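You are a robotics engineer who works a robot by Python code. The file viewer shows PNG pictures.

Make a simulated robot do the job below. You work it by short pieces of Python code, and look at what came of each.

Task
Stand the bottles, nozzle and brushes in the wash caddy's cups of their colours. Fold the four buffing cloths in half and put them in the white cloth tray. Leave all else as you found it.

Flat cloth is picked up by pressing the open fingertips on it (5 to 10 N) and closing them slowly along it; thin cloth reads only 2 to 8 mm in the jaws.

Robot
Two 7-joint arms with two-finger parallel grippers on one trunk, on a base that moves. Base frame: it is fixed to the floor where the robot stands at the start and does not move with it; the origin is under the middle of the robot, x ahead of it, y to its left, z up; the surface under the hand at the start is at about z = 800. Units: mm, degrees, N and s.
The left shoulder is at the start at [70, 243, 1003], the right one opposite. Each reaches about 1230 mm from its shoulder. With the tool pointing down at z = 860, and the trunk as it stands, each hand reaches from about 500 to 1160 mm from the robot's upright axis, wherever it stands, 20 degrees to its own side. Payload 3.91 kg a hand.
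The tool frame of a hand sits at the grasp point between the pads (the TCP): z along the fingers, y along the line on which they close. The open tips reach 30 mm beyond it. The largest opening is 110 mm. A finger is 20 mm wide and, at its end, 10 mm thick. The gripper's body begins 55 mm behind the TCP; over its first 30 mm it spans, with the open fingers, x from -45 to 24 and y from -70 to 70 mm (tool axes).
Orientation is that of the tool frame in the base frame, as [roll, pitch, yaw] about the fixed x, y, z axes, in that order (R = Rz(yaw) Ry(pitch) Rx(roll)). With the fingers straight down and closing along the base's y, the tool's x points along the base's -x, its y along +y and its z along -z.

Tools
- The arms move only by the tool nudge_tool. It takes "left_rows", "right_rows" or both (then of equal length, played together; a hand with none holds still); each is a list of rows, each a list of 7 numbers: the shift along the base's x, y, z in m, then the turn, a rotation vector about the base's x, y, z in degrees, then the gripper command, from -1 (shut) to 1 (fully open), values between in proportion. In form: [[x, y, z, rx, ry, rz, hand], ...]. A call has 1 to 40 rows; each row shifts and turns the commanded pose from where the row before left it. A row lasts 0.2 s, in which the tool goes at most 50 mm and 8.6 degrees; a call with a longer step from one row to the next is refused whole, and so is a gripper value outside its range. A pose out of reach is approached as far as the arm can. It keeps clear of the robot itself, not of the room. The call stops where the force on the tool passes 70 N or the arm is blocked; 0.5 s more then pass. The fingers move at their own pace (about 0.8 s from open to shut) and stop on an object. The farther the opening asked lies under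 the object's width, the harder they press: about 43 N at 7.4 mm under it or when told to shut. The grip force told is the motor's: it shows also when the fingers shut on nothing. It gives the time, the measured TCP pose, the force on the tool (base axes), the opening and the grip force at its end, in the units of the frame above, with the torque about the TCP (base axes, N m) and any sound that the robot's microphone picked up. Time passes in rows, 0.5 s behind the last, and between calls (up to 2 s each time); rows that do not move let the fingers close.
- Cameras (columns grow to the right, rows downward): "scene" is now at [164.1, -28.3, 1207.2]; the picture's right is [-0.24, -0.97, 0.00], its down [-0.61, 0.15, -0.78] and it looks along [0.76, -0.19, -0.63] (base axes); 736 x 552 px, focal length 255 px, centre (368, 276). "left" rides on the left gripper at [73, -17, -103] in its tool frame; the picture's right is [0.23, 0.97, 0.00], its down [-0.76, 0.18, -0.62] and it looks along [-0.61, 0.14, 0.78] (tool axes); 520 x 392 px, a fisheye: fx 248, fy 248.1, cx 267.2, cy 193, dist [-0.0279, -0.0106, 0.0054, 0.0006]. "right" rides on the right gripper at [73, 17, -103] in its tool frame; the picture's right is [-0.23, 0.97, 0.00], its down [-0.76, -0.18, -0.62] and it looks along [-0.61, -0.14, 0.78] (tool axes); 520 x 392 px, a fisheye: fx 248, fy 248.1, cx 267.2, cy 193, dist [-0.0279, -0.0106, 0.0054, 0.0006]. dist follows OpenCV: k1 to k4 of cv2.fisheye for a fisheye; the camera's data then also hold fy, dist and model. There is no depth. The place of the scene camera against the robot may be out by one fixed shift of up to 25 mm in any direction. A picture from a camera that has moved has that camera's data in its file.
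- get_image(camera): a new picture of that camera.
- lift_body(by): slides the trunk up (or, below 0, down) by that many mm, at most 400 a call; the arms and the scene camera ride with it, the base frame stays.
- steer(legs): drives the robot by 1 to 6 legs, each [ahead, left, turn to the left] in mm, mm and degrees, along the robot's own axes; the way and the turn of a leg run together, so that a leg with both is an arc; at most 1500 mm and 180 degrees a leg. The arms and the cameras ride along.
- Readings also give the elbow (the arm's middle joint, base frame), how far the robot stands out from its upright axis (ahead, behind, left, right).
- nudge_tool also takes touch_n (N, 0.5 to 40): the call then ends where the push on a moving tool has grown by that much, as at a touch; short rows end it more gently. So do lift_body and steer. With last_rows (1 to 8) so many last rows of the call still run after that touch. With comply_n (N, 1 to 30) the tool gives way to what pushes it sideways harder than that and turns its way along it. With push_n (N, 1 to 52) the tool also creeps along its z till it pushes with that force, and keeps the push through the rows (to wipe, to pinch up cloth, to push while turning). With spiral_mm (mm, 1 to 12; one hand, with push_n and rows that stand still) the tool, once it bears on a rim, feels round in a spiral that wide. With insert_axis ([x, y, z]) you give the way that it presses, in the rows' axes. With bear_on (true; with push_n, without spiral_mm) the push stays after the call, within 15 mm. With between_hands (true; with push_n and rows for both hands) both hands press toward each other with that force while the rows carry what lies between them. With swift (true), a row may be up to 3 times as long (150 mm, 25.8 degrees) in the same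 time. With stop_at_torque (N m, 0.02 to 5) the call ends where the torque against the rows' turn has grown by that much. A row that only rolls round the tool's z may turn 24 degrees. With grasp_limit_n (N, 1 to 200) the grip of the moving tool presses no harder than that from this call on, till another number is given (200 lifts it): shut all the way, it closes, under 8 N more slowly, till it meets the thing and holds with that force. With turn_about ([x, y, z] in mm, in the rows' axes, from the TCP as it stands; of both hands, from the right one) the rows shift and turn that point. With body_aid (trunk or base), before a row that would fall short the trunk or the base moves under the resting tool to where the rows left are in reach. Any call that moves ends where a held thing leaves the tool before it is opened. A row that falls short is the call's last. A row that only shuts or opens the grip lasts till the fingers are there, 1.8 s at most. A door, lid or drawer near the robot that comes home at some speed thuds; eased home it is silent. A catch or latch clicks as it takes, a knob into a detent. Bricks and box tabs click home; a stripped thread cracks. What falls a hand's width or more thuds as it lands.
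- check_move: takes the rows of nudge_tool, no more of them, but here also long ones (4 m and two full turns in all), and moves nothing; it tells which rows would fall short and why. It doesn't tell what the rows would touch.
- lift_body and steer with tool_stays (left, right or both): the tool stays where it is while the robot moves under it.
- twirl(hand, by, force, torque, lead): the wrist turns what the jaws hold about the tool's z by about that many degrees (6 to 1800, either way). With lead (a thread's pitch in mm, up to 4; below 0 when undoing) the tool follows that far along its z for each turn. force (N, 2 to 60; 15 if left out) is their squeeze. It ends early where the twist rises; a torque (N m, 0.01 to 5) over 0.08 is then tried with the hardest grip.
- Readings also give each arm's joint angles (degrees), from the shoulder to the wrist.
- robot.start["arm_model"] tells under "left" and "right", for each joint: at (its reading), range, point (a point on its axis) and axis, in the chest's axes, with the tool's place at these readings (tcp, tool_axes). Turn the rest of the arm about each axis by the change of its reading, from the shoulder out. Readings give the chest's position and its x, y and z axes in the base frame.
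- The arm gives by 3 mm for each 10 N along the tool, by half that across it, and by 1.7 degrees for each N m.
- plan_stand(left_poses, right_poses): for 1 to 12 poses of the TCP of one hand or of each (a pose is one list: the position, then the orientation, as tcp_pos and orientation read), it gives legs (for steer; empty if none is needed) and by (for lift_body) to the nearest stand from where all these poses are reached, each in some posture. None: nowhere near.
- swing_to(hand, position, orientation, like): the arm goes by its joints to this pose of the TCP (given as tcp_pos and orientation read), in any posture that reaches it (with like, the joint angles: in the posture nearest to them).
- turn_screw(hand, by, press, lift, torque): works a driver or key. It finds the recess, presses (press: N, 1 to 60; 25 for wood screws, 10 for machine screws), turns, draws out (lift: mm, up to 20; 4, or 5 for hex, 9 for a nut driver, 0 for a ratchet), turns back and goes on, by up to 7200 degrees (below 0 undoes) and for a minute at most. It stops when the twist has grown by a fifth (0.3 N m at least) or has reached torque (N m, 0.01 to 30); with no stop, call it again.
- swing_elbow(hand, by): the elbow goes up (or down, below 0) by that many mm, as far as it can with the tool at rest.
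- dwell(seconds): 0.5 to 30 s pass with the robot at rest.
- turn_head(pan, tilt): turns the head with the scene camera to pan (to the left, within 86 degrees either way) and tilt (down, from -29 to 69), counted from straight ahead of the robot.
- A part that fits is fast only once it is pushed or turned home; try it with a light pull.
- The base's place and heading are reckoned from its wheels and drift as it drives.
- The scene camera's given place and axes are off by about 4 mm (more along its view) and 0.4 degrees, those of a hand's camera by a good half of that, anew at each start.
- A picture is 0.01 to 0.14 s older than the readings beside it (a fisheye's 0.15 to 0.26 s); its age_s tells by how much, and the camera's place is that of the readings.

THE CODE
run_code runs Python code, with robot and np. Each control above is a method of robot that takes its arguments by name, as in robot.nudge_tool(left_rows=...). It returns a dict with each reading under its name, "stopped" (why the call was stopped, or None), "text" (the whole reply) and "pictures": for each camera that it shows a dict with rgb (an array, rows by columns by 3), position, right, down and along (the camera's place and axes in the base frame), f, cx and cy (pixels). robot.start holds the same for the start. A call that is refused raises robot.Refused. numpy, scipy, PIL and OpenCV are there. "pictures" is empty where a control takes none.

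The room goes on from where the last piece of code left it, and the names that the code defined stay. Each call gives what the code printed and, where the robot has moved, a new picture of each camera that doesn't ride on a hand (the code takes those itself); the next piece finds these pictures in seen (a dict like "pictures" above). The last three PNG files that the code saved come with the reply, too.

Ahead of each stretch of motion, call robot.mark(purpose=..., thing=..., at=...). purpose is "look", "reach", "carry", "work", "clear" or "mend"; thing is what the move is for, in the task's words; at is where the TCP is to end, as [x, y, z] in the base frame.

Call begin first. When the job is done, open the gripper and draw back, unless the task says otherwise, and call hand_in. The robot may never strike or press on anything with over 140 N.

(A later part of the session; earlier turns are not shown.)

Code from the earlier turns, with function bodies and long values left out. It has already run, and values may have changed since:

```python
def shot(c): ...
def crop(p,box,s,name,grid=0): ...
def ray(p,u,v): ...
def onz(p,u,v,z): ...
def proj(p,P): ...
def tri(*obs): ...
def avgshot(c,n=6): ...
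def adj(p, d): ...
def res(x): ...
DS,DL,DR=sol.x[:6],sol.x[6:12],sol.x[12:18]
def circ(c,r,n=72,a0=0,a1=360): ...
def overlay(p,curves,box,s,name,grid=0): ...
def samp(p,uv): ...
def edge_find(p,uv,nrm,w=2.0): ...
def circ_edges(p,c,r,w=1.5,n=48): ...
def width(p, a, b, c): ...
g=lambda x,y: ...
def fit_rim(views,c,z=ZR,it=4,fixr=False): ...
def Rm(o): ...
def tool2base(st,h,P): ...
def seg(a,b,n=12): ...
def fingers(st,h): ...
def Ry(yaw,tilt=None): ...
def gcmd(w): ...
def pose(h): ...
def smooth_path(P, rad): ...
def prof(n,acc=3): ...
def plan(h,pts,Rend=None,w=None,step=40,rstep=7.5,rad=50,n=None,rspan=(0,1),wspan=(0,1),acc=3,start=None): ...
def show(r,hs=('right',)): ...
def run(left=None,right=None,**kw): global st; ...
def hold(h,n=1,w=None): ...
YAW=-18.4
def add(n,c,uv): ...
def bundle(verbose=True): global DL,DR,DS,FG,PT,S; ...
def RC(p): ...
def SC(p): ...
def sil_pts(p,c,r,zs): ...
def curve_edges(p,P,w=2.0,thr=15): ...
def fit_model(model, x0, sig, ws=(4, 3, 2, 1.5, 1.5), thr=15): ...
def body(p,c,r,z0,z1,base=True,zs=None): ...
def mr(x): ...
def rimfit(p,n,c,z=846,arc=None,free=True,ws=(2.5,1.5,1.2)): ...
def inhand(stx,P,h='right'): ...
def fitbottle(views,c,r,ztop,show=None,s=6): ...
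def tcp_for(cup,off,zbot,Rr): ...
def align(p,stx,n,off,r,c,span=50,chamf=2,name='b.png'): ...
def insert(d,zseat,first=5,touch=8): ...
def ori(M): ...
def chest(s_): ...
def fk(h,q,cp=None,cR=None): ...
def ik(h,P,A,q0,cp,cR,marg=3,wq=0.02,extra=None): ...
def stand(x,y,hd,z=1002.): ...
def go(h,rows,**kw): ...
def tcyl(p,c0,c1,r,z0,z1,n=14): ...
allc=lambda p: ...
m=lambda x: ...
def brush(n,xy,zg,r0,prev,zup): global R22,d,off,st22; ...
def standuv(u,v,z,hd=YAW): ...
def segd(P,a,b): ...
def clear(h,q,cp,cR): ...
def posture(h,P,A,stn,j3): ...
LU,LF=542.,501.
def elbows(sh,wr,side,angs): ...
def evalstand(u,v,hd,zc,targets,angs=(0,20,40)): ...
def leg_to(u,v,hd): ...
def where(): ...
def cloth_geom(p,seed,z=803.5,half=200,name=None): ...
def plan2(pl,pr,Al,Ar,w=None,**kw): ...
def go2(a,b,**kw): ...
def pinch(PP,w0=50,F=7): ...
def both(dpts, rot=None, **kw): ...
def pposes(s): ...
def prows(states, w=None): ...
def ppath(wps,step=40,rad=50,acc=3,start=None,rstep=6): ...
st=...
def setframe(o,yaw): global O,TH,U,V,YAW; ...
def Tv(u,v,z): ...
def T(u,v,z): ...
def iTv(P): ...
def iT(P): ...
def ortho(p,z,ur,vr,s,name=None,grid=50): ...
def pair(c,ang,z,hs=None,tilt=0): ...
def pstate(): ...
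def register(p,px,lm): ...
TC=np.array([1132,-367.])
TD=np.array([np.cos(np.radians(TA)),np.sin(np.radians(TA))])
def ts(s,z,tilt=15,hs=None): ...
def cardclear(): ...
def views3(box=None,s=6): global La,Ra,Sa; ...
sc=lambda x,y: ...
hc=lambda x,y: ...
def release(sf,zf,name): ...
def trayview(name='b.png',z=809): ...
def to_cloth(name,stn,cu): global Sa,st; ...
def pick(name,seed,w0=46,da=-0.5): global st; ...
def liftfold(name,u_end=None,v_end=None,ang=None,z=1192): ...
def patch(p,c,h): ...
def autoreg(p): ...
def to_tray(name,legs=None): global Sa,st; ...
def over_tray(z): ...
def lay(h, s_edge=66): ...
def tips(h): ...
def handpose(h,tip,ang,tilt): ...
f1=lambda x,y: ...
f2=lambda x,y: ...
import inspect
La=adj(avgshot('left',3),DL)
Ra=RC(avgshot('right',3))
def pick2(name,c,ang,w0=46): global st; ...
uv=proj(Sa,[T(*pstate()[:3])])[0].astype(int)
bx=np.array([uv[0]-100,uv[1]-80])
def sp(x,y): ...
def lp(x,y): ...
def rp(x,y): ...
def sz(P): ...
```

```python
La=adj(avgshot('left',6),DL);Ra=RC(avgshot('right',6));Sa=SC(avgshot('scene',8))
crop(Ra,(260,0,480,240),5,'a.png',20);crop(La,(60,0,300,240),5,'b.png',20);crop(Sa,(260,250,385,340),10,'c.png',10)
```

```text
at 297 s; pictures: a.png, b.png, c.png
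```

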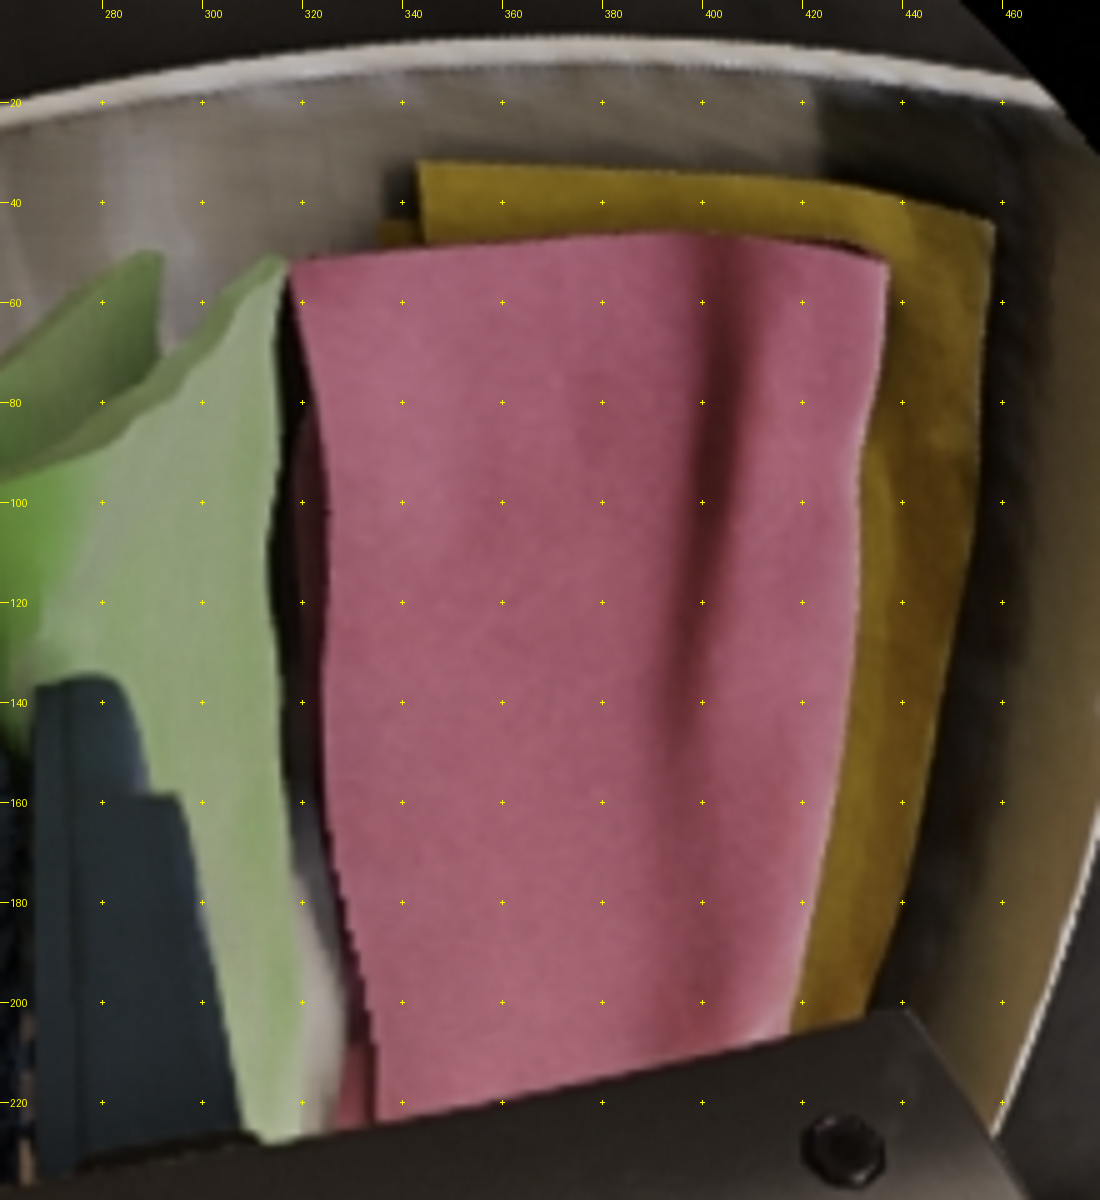

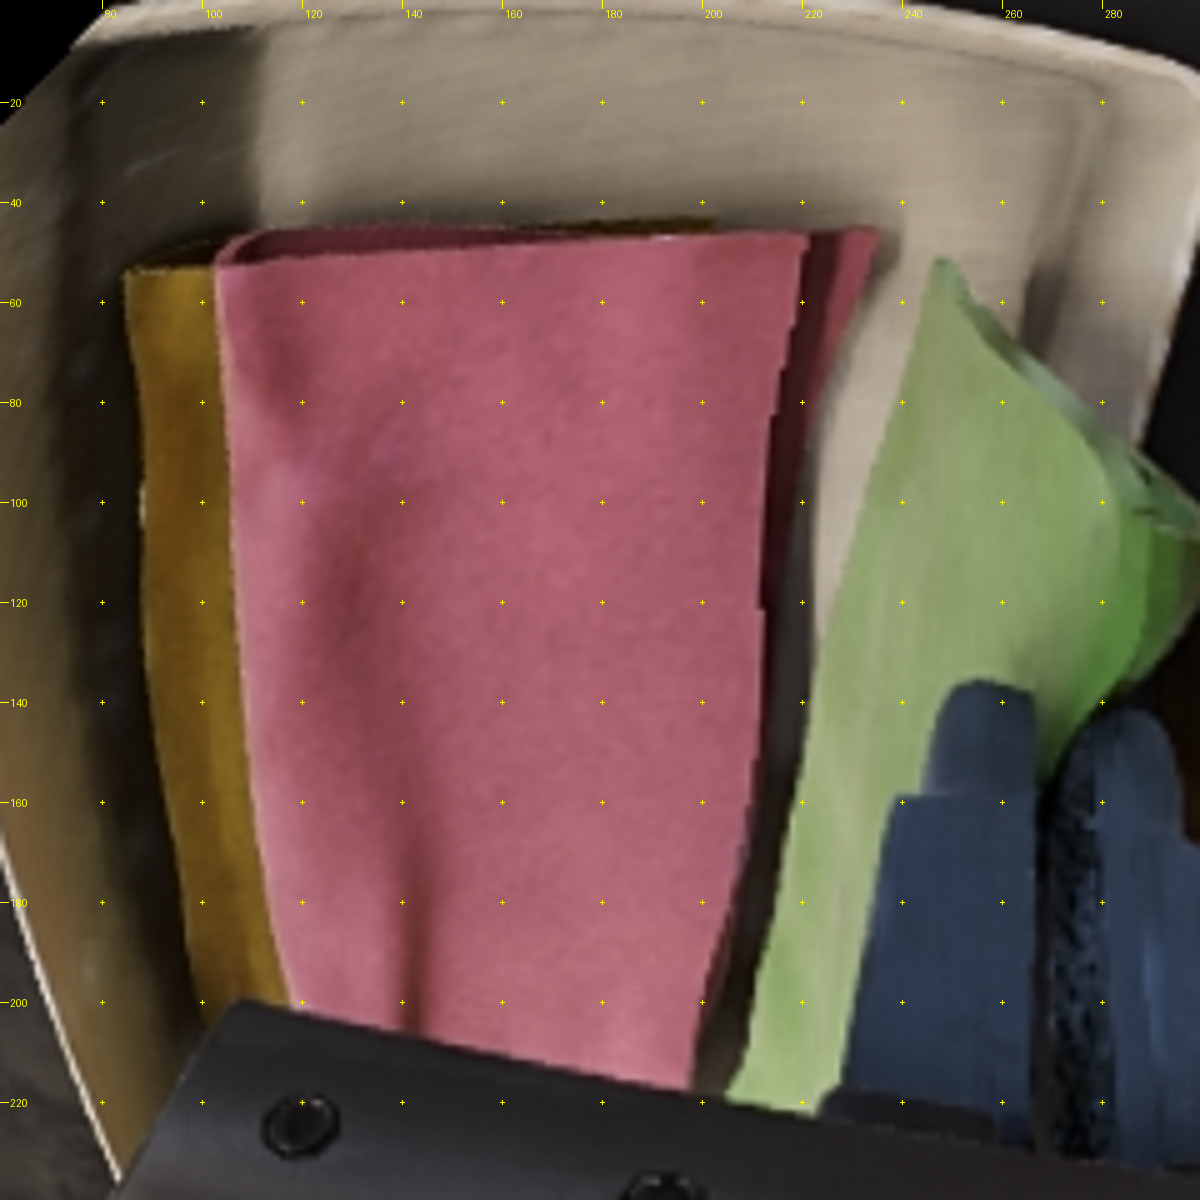

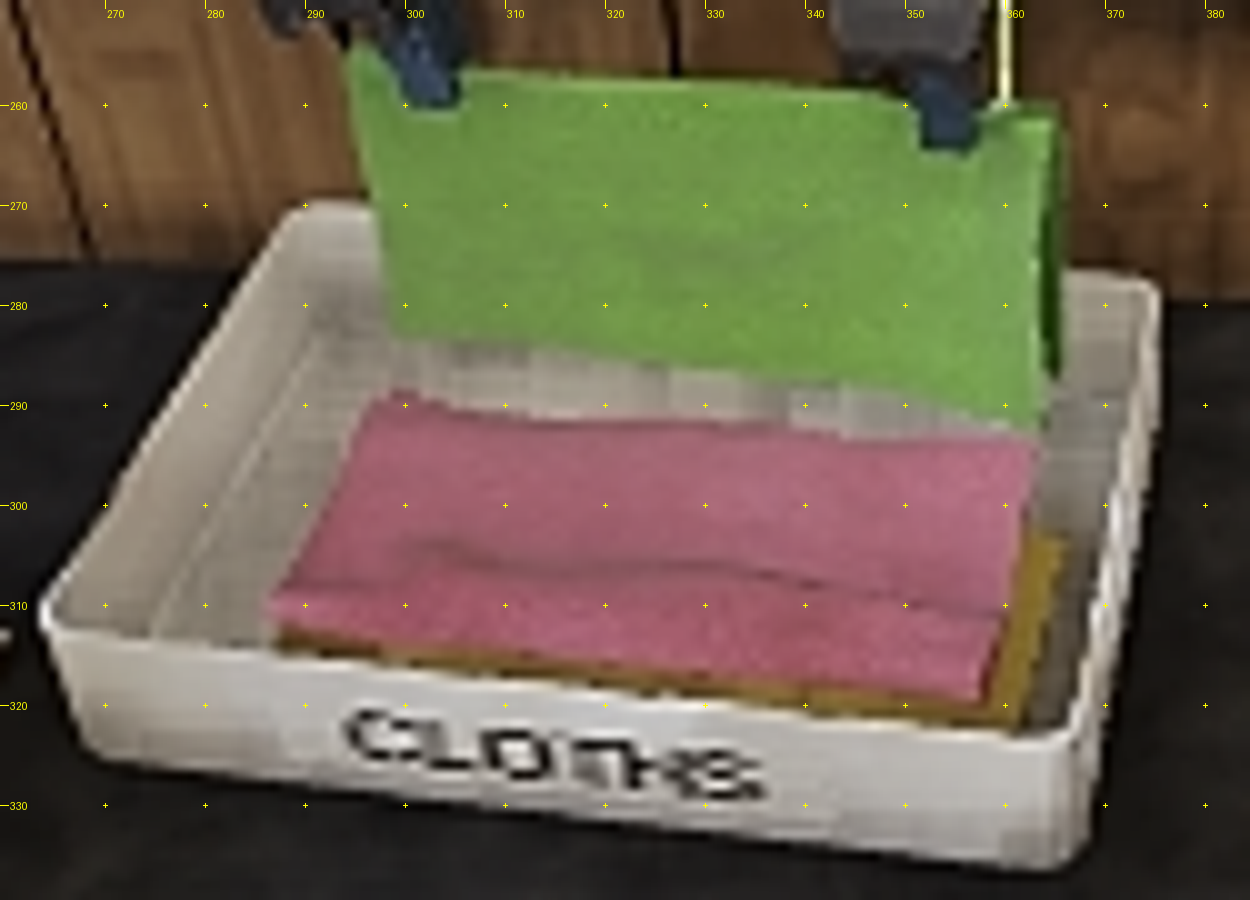

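```python
for nm,c,p,s in (('yelFR',Ra,(343,31.5),(366,302.8)),('yelNR',Ra,(458,44.5),(361.5,323)),('pinkFR',Ra,(317,51.5),(363.2,293.5)),('pinkNR',Ra,(437,52),(357.5,319.5)),('pinkFL top',La,(221,46.5),(296.3,289.7)),('pinkFL low',La,(235.5,45),(299.5,288.3)),('pinkNL',La,(103,52),(286.3,309)),('gL',La,(247,51),(298.8,283)),('gRn',Ra,(316,51),(364,292.5)),('gRf',Ra,(291.5,49.5),(365.5,287.5))):
    o=tri((c,*(np.array(p)-.0)),(Sa,*(np.array(s)-.0)));print(nm,o[1], sz(o[0]))
```

```text
yelFR [0.3, 0.3] [  24. -153.  819.]
yelNR [4.2, 4.2] [ -96. -150.  839.]
pinkFR [0.4, 0.4] [  53. -137.  840.]
pinkNR [1.3, 1.3] [ -74. -135.  829.]
pinkFL top [0.7, 0.7] [ 54. 142. 822.]
pinkFL low [4.9, 4.9] [ 73. 141. 810.]
pinkNL [2.5, 2.5] [-69. 134. 836.]
gL [2.5, 2.5] [ 81. 141. 834.]
gRn [1.3, 1.3] [  54. -139.  845.]
gRf [0.1, 0.1] [  75. -143.  853.]
at 297 s; pictures: none, as the robot has not moved
```

```python
robot.mark(purpose='carry',thing='green buffing cloth',at=T(1064,-363,880).tolist())
a,b=prows(ppath([ts(67,972),ts(65,957),ts(56,941),ts(34,927),ts(-20,890),ts(-61,850,13)],step=13,rad=[6,8,12,25,40],acc=2))
print(len(a))
r=go2(a,b);cardclear();print(pstate());views3();trayview(z=832)
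```

```text
16
left t 301.0 pos [930.7, -589.9, 878.3] ori [166.5, 0.1, 68.3] F [0.3, 0.0, -0.1] Tq [-0.12, 0.05, -0.03] w 5.2 9.3 elb [607.0, -189.0, 1246.0]
right t 301.0 pos [858.5, -775.2, 878.7] ori [-166.7, -0.1, -111.9] F [0.5, 0.9, -0.5] Tq [0.02, 0.08, 0.07] w 4.1 43.1 elb [591.0, -1182.0, 1230.0]
base uv [ 269.7 -610.7] hd 19.1 {'left': ([1069.0, -264.0, 878.0], 'elb', [635.0, 15.0, 1246.0], [79.2, 29.2, -104.0, 86.4, 71.2, -59.6, -48.1]), 'right': ([1059.0, -462.0, 879.0], 'elb', [933.0, -933.0, 1230.0], [76.5, 34.4, -101.8, 97.8, 61.2, -72.9, 3.7])}
forearm clearance to card {'left': 54, 'right': 268}
[1070.8 -363.4  849.3   -2.9   13.4   99.4]
at 301 s; pictures: scene, a.png, c.png, b.png
```

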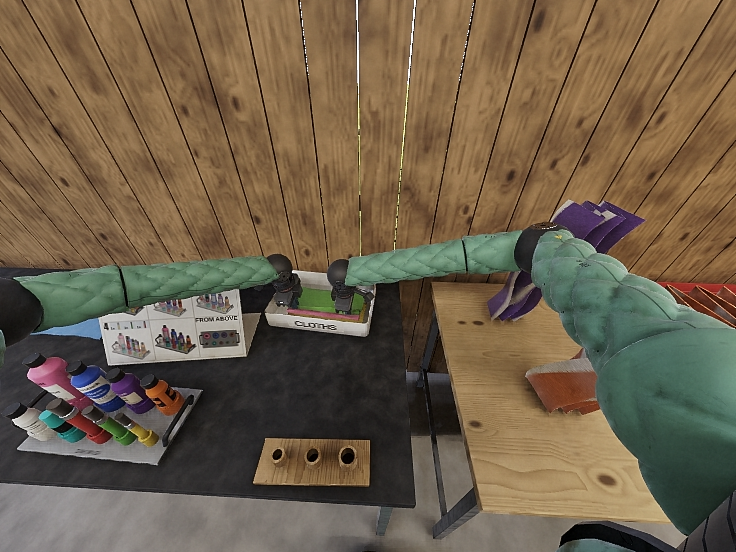

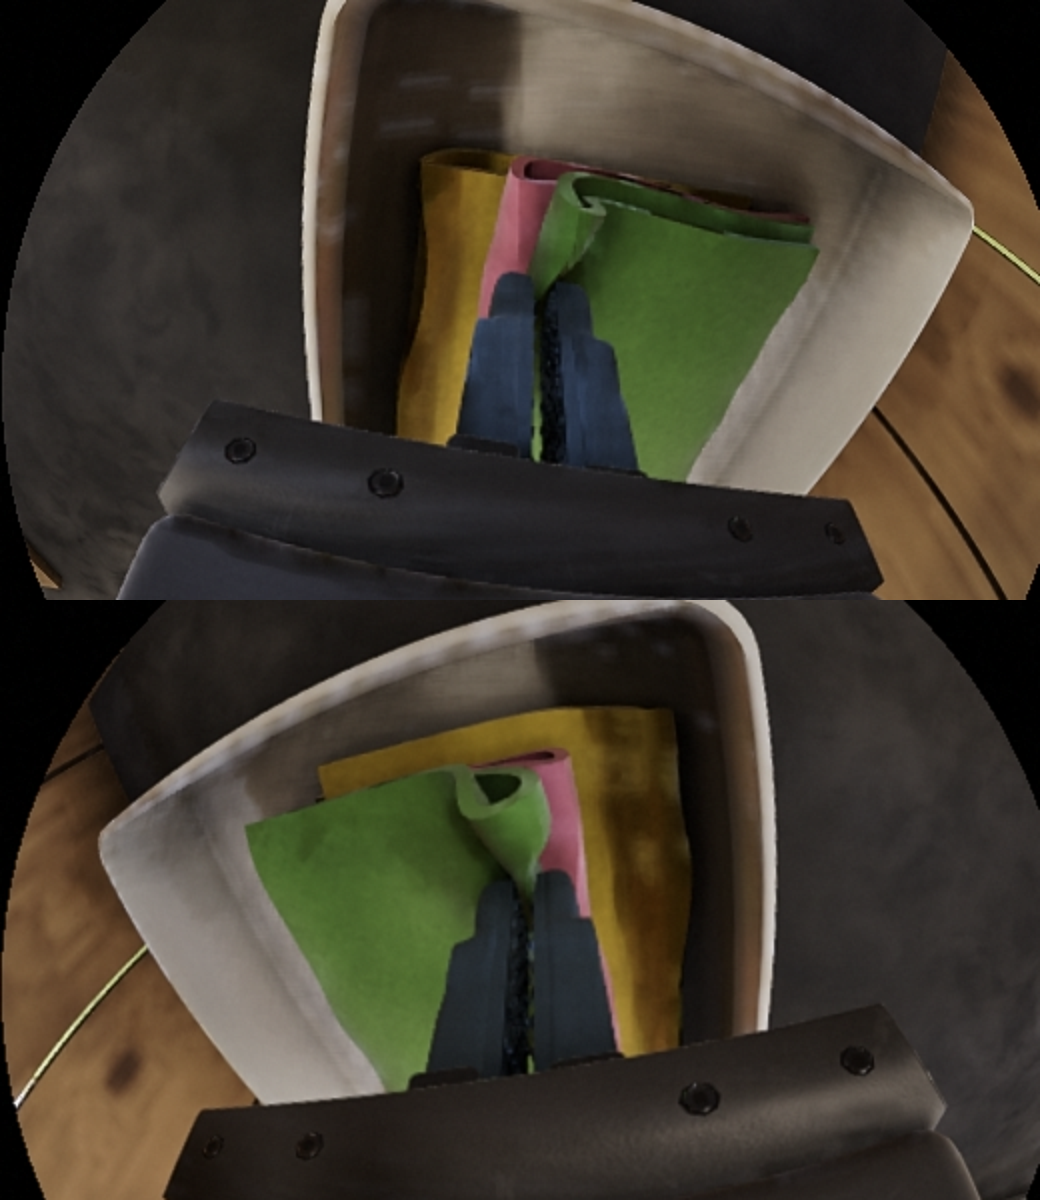

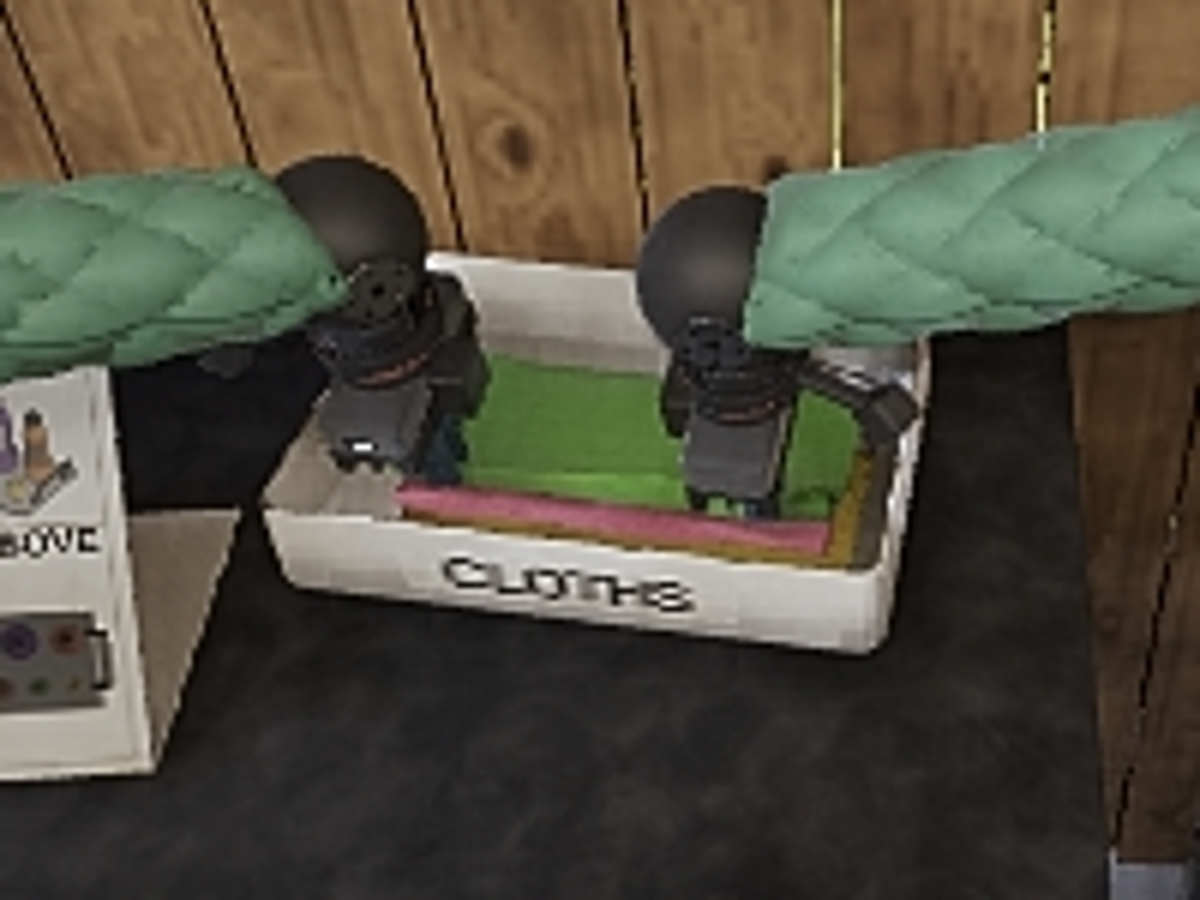

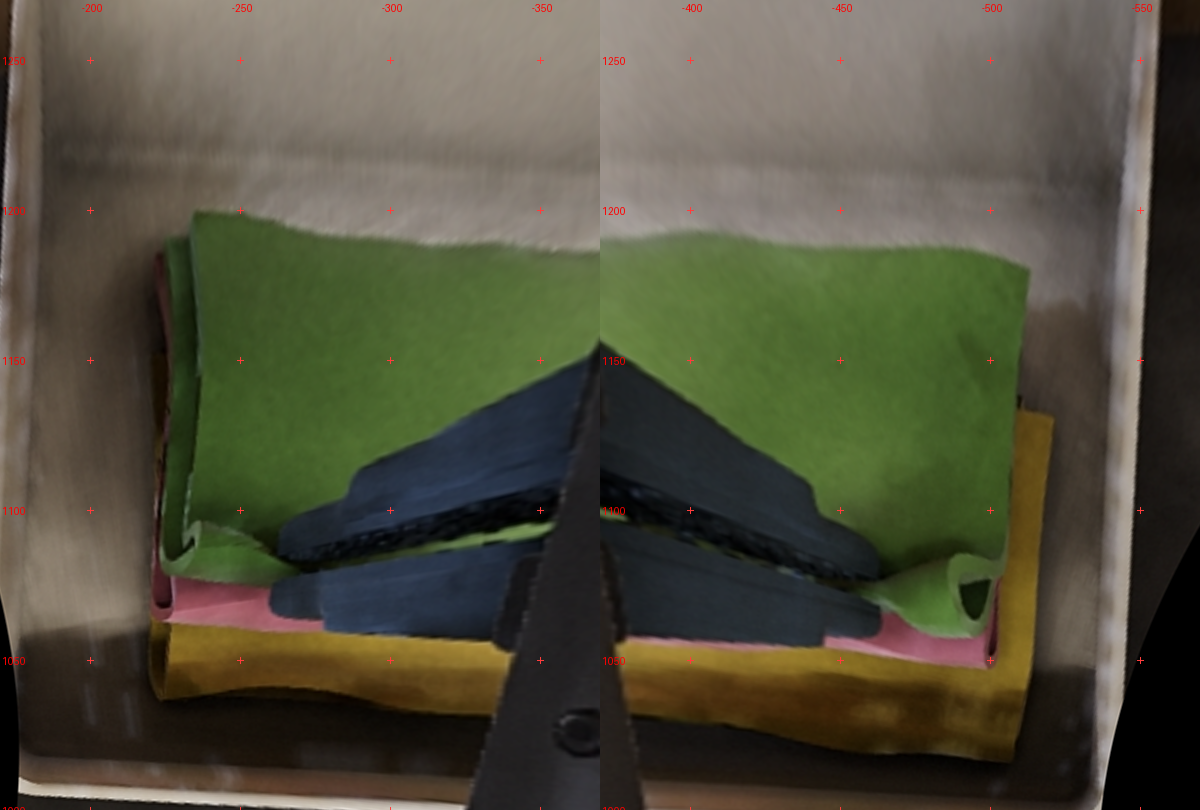

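```python
robot.mark(purpose='clear',thing='green buffing cloth',at=T(1062,-363,885).tolist())
a,b=prows(ppath([ts(-66,855,13)],step=6,rad=10,acc=1),w=40)
a=hold('left',2,40)+a;b=hold('right',2,40)+b
r=go2(a,b);print(pstate());views3();trayview(z=835)
```

```text
left t 302.7 pos [927.9, -588.8, 885.0] ori [167.2, -0.3, 68.7] F [0.6, 0.6, 0.0] Tq [-0.07, 0.05, -0.03] w 40.0 0.0 elb [607.0, -188.0, 1250.0]
right t 302.7 pos [854.4, -774.0, 885.1] ori [-167.4, -0.1, -111.2] F [0.7, 0.0, -0.5] Tq [-0.02, 0.09, 0.0] w 40.0 0.1 elb [590.0, -1184.1, 1233.0]
base uv [ 269.7 -610.7] hd 19.1 {'left': ([1066.0, -263.0, 885.0], 'elb', [635.0, 16.0, 1250.0], [79.7, 29.3, -103.9, 87.0, 71.6, -60.9, -47.8]), 'right': ([1055.0, -462.0, 885.0], 'elb', [933.0, -935.0, 1233.0], [76.8, 34.7, -101.4, 98.5, 62.2, -73.3, 2.9])}
[1066.8 -363.2  855.8   -3.3   12.7   99.7]
at 303 s; pictures: scene, a.png, c.png, b.png
```

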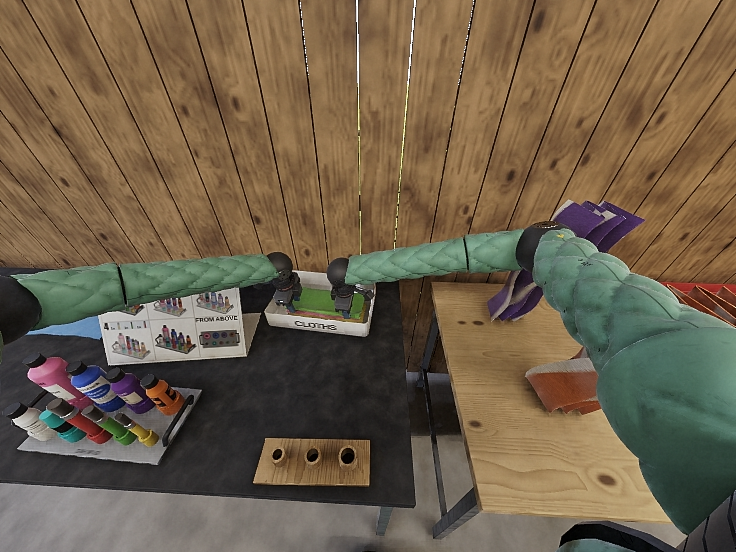

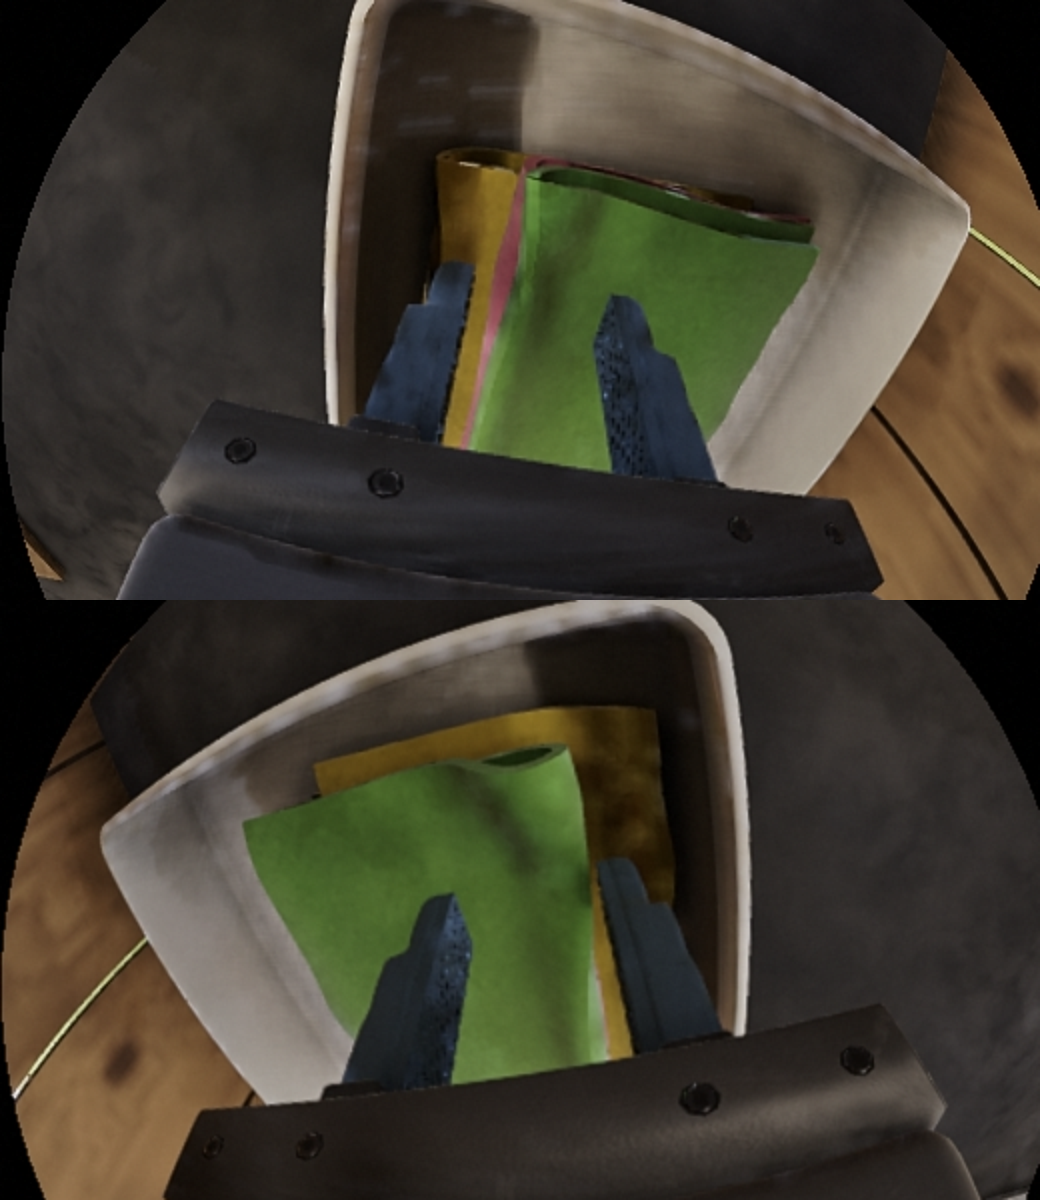

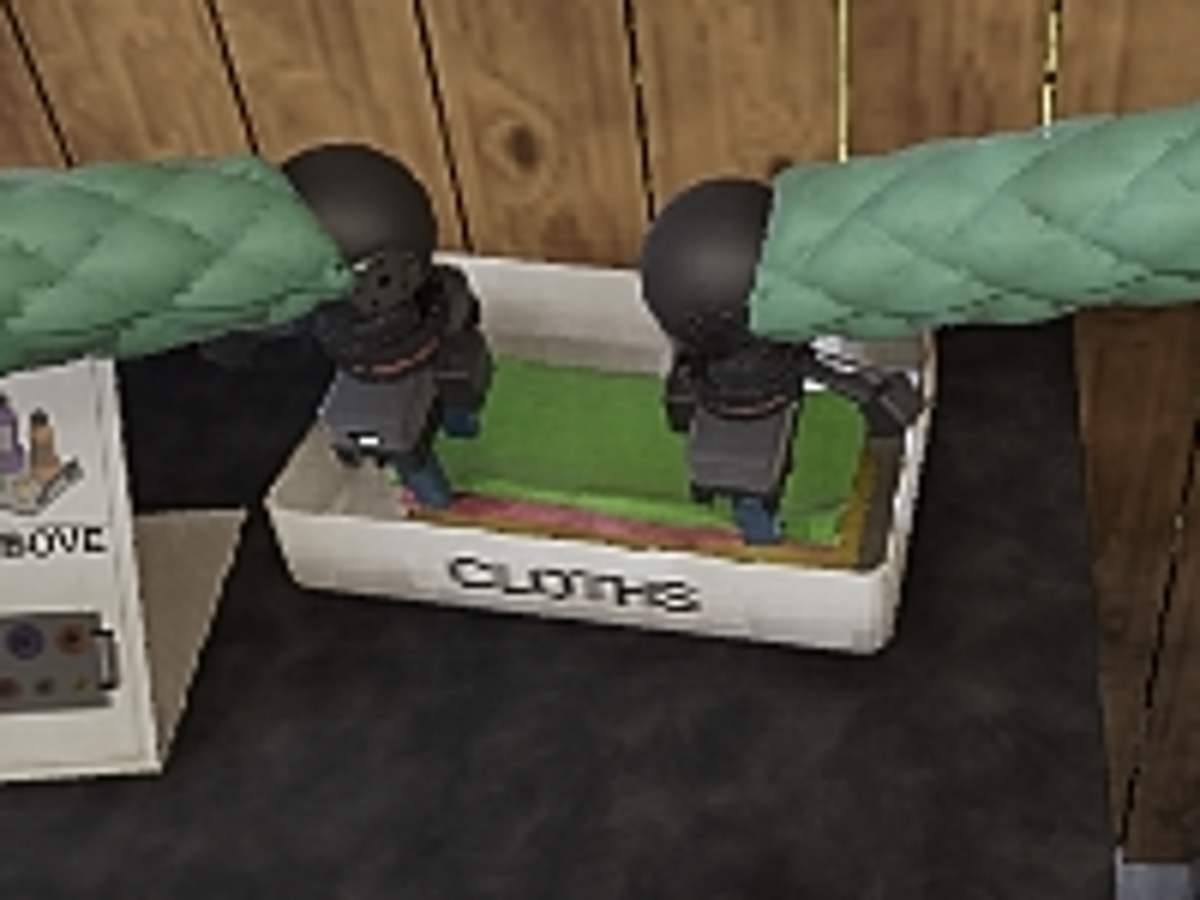

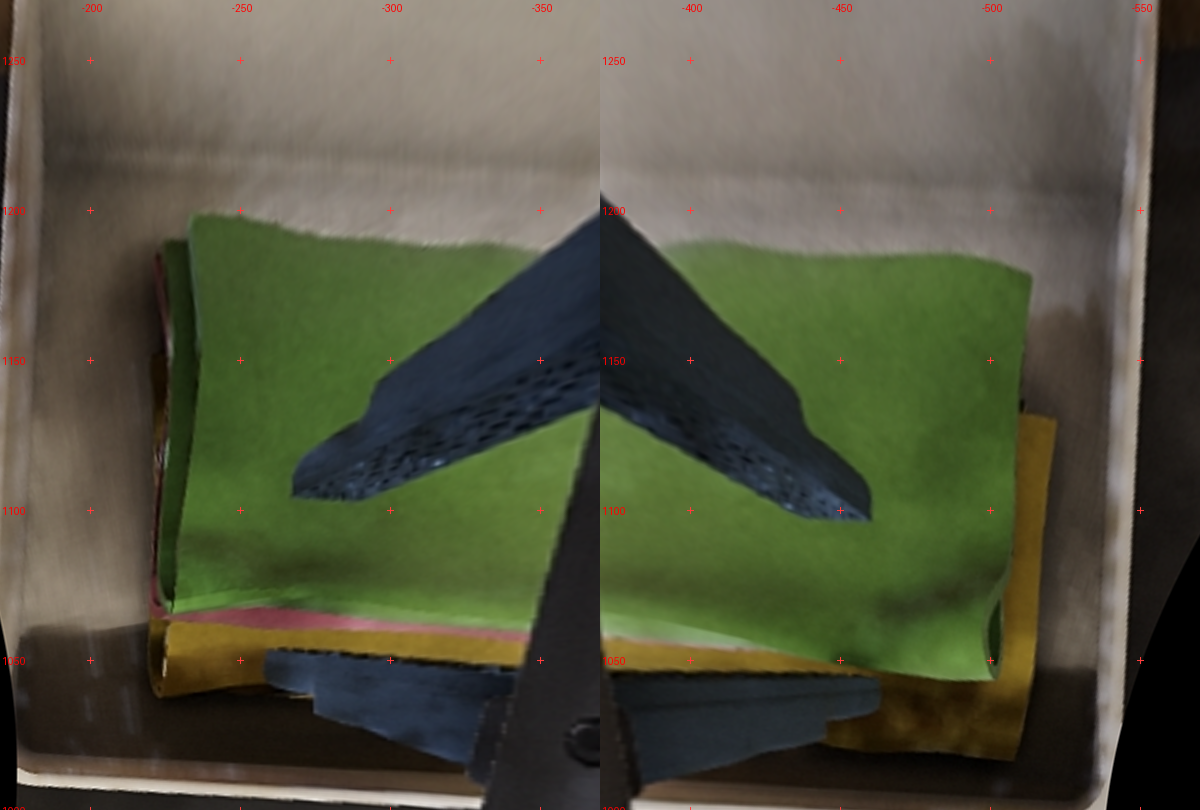

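```python
import types
fs=[k for k,v in globals().items() if isinstance(v,types.FunctionType)]
print(fs)
print(leg_to(170,840,-16))
```

```text
['shot', 'crop', 'ray', 'onz', 'proj', 'tri', 'avgshot', 'least_squares', 'adj', 'res', 'T', 'iT', 'ortho', 'map_coordinates', 'gaussian_filter', 'circ', 'overlay', 'samp', 'edge_find', 'circ_edges', 'width', 'f', 'g', 'fit_rim', 'Rm', 'tool2base', 'seg', 'fingers', 'Ry', 'gcmd', 'pose', 'smooth_path', 'prof', 'plan', 'show', 'run', 'hold', 'add', 'bundle', 'RC', 'SC', 'sil_pts', 'curve_edges', 'fit_model', 'body', 'm', 'mr', 'rimfit', 'inhand', 'fitbottle', 'tcp_for', 'align', 'insert', 'ori', 'chest', 'fk', 'ik', 'stand', 'go', 'tcyl', 'allc', 'brush', 'standuv', 'segd', 'clear', 'posture', 'elbows', 'evalstand', 'leg_to', 'where', 'cloth_geom', 'pair', 'plan2', 'go2', 'pinch', 'both', 'pstate', 'pposes', 'prows', 'ppath', 'setframe', 'Tv', 'iTv', 'register', 'ts', 'cardclear', 'views3', 'sc', 'hc', 'release', 'trayview', 'to_cloth', 'pick', 'liftfold', 'patch', 'autoreg', 'to_tray', 'over_tray', 'lay', 'tips', 'handpose', 'f1', 'f2', 'pick2', 'sp', 'lp', 'rp', 'sz']
[-61.720172828452284, 1475.7826590164061, -35.073005554014216]
at 303 s; pictures: none, as the robot has not moved
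```

```python
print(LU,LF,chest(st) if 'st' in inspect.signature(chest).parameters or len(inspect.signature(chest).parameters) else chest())
def swivel(base,hd,side,tcp,elb,zc=1352,tilt=0):
    cp,cR=standuv(*base,zc,YAW+hd);sh=cp+cR@[61,243*side,0];wr=T(tcp[0]-190*np.sin(np.radians(tilt)),tcp[1],tcp[2]+190*np.cos(np.radians(tilt)))
    angs=np.arange(-40,60);E=elbows(sh,wr,side,angs);d=[np.linalg.norm(e-T(*elb)) for e in E];i=np.argmin(d);return angs[i],round(d[i])
print(swivel((178.6,674.2),12.9,-1,(1032,744,838),(813,320,1210)),swivel((178.6,674.2),12.9,1,(1028,943,837),(641,1212,1229)))
print(swivel((269.7,-610.7),19.1,1,(1069,-264,878),(635,15,1246),tilt=13),swivel((269.7,-610.7),19.1,-1,(1059,-462,879),(933,-933,1230),tilt=13))
CP=[T(*(np.array(a)*(1-s)+np.array(b)*s)) for a,b in (((959,282,1065),(1037,-132,1066)),((959,282,1065),(815,257,800)),((959,282,1065),(1006,287,800))) for s in np.linspace(0,1,25)]
for stn in ((170,840,-16),(200,840,-16),(220,800,-10),(200,780,-8),(200,700,0),(170,840,-10),(240,860,-18),(200,900,-20),(130,800,-12),(130,760,-8)):
    cp,cR=standuv(stn[0],stn[1],1352,YAW+stn[2]);o=[]
    for hs in (95,):
        sh=cp+cR@[61,-243,0];wr=T(1048,513-hs,833+190);E=elbows(sh,wr,-1,(0,5,10,20))
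        o=[round(segd(CP,e,wr)-58) for e in E];
    shl=cp+cR@[61,243,0]
    print(stn,o,iT(E[1]).round(),round(np.linalg.norm(wr-sh)),round(np.linalg.norm(T(1048,608,1023)-shl)),np.round(leg_to(*stn)))
```

```text
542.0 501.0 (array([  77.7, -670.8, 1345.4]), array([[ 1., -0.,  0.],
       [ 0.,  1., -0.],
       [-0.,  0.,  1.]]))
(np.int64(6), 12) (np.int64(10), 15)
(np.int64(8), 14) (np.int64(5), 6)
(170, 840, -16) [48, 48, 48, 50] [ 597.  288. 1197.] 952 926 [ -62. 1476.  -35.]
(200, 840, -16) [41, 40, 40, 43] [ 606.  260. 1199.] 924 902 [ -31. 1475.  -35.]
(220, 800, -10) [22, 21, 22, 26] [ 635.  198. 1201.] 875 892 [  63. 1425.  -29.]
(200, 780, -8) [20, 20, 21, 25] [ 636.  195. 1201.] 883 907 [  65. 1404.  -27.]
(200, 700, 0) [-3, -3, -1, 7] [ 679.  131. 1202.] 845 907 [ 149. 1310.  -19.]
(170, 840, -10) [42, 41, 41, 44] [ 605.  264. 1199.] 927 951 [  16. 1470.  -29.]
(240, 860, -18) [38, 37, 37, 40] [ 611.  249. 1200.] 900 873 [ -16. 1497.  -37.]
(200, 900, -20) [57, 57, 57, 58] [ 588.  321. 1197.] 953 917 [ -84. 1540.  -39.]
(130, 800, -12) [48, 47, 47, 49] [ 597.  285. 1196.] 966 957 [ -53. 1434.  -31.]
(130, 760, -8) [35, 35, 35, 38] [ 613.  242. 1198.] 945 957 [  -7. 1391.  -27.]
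at 303 s; pictures: none, as the robot has not moved
```

```python
HS=95
robot.mark(purpose='clear',thing='white cloth tray',at=T(1040,-365,1165).tolist())
a,b=prows(ppath([ts(-66,930,10,99),[1040,-362,1135,8,0,HS]],step=42,rad=50),w=46)
r=go2(a,b)
if r and not r['stopped']:
    Sa=SC(avgshot('scene',4));La=adj(avgshot('left',3),DL);Ra=RC(avgshot('right',3));S_g,L_g,R_g=Sa,La,Ra
    crop(Sa,(260,250,385,340),10,'c.png',10)
    robot.mark(purpose='reach',thing='blue buffing cloth',at=T(1047,510,834).tolist())
    lg=leg_to(165,845,-16.5);print(lg)
    r=robot.steer(legs=[lg]);st=r;show(r,('left','right'));where();print(pstate())
    Sa=SC(avgshot('scene',4));crop(Sa,(0,0,736,552),2,'a.png',20);ortho(Sa,803.5,(480,1320),(0,1000),1.2,'b.png',50)
```

```text
left t 305.3 pos [889.3, -581.6, 1164.9] ori [-179.7, 0.0, 79.6] F [0.5, 0.8, -0.2] Tq [-0.09, 0.08, 0.0] w 45.9 0.1 elb [601.0, -163.0, 1393.0]
right t 305.3 pos [855.8, -768.2, 1164.5] ori [-179.9, 0.1, -100.3] F [0.2, 0.4, -0.2] Tq [-0.07, 0.03, 0.0] w 45.9 0.1 elb [592.0, -1203.0, 1361.0]
base uv [ 269.7 -610.7] hd 19.1 {'left': ([1027.0, -269.0, 1165.0], 'elb', [621.0, 38.0, 1393.0], [96.1, 32.4, -96.5, 94.6, 94.6, -86.2, -39.4]), 'right': ([1054.0, -456.0, 1164.0], 'elb', [941.0, -952.0, 1361.0], [91.9, 37.1, -90.6, 101.1, 90.9, -89.8, -15.0])}
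[-73.15549757785746, 1481.3592224492772, -35.573005554014216]
left t 313.8 pos [1160.6, 291.8, 1165.0] ori [-179.8, 0.0, 41.6] F [0.8, 0.3, -0.2] Tq [-0.03, 0.11, 0.01] w 45.9 0.0 elb [1191.0, 799.0, 1393.0]
right t 313.8 pos [1019.3, 165.3, 1164.5] ori [-179.9, 0.1, -138.3] F [1.0, 0.0, -0.3] Tq [-0.01, 0.15, 0.01] w 45.9 0.0 elb [545.0, -16.0, 1361.0]
base uv [202.9 836.5] hd -18.6 {'left': ([1009.0, 646.0, 1165.0], 'elb', [878.0, 1137.0, 1393.0], [96.1, 32.4, -96.5, 94.6, 94.6, -86.2, -39.3]), 'right': ([915.0, 481.0, 1164.0], 'elb', [522.0, 159.0, 1361.0], [91.9, 37.1, -90.6, 101.2, 90.9, -89.8, -14.9])}
[ 962.1  563.4 1134.8  -29.7   -0.    94.8]
at 314 s; pictures: scene, c.png, a.png, b.png
```

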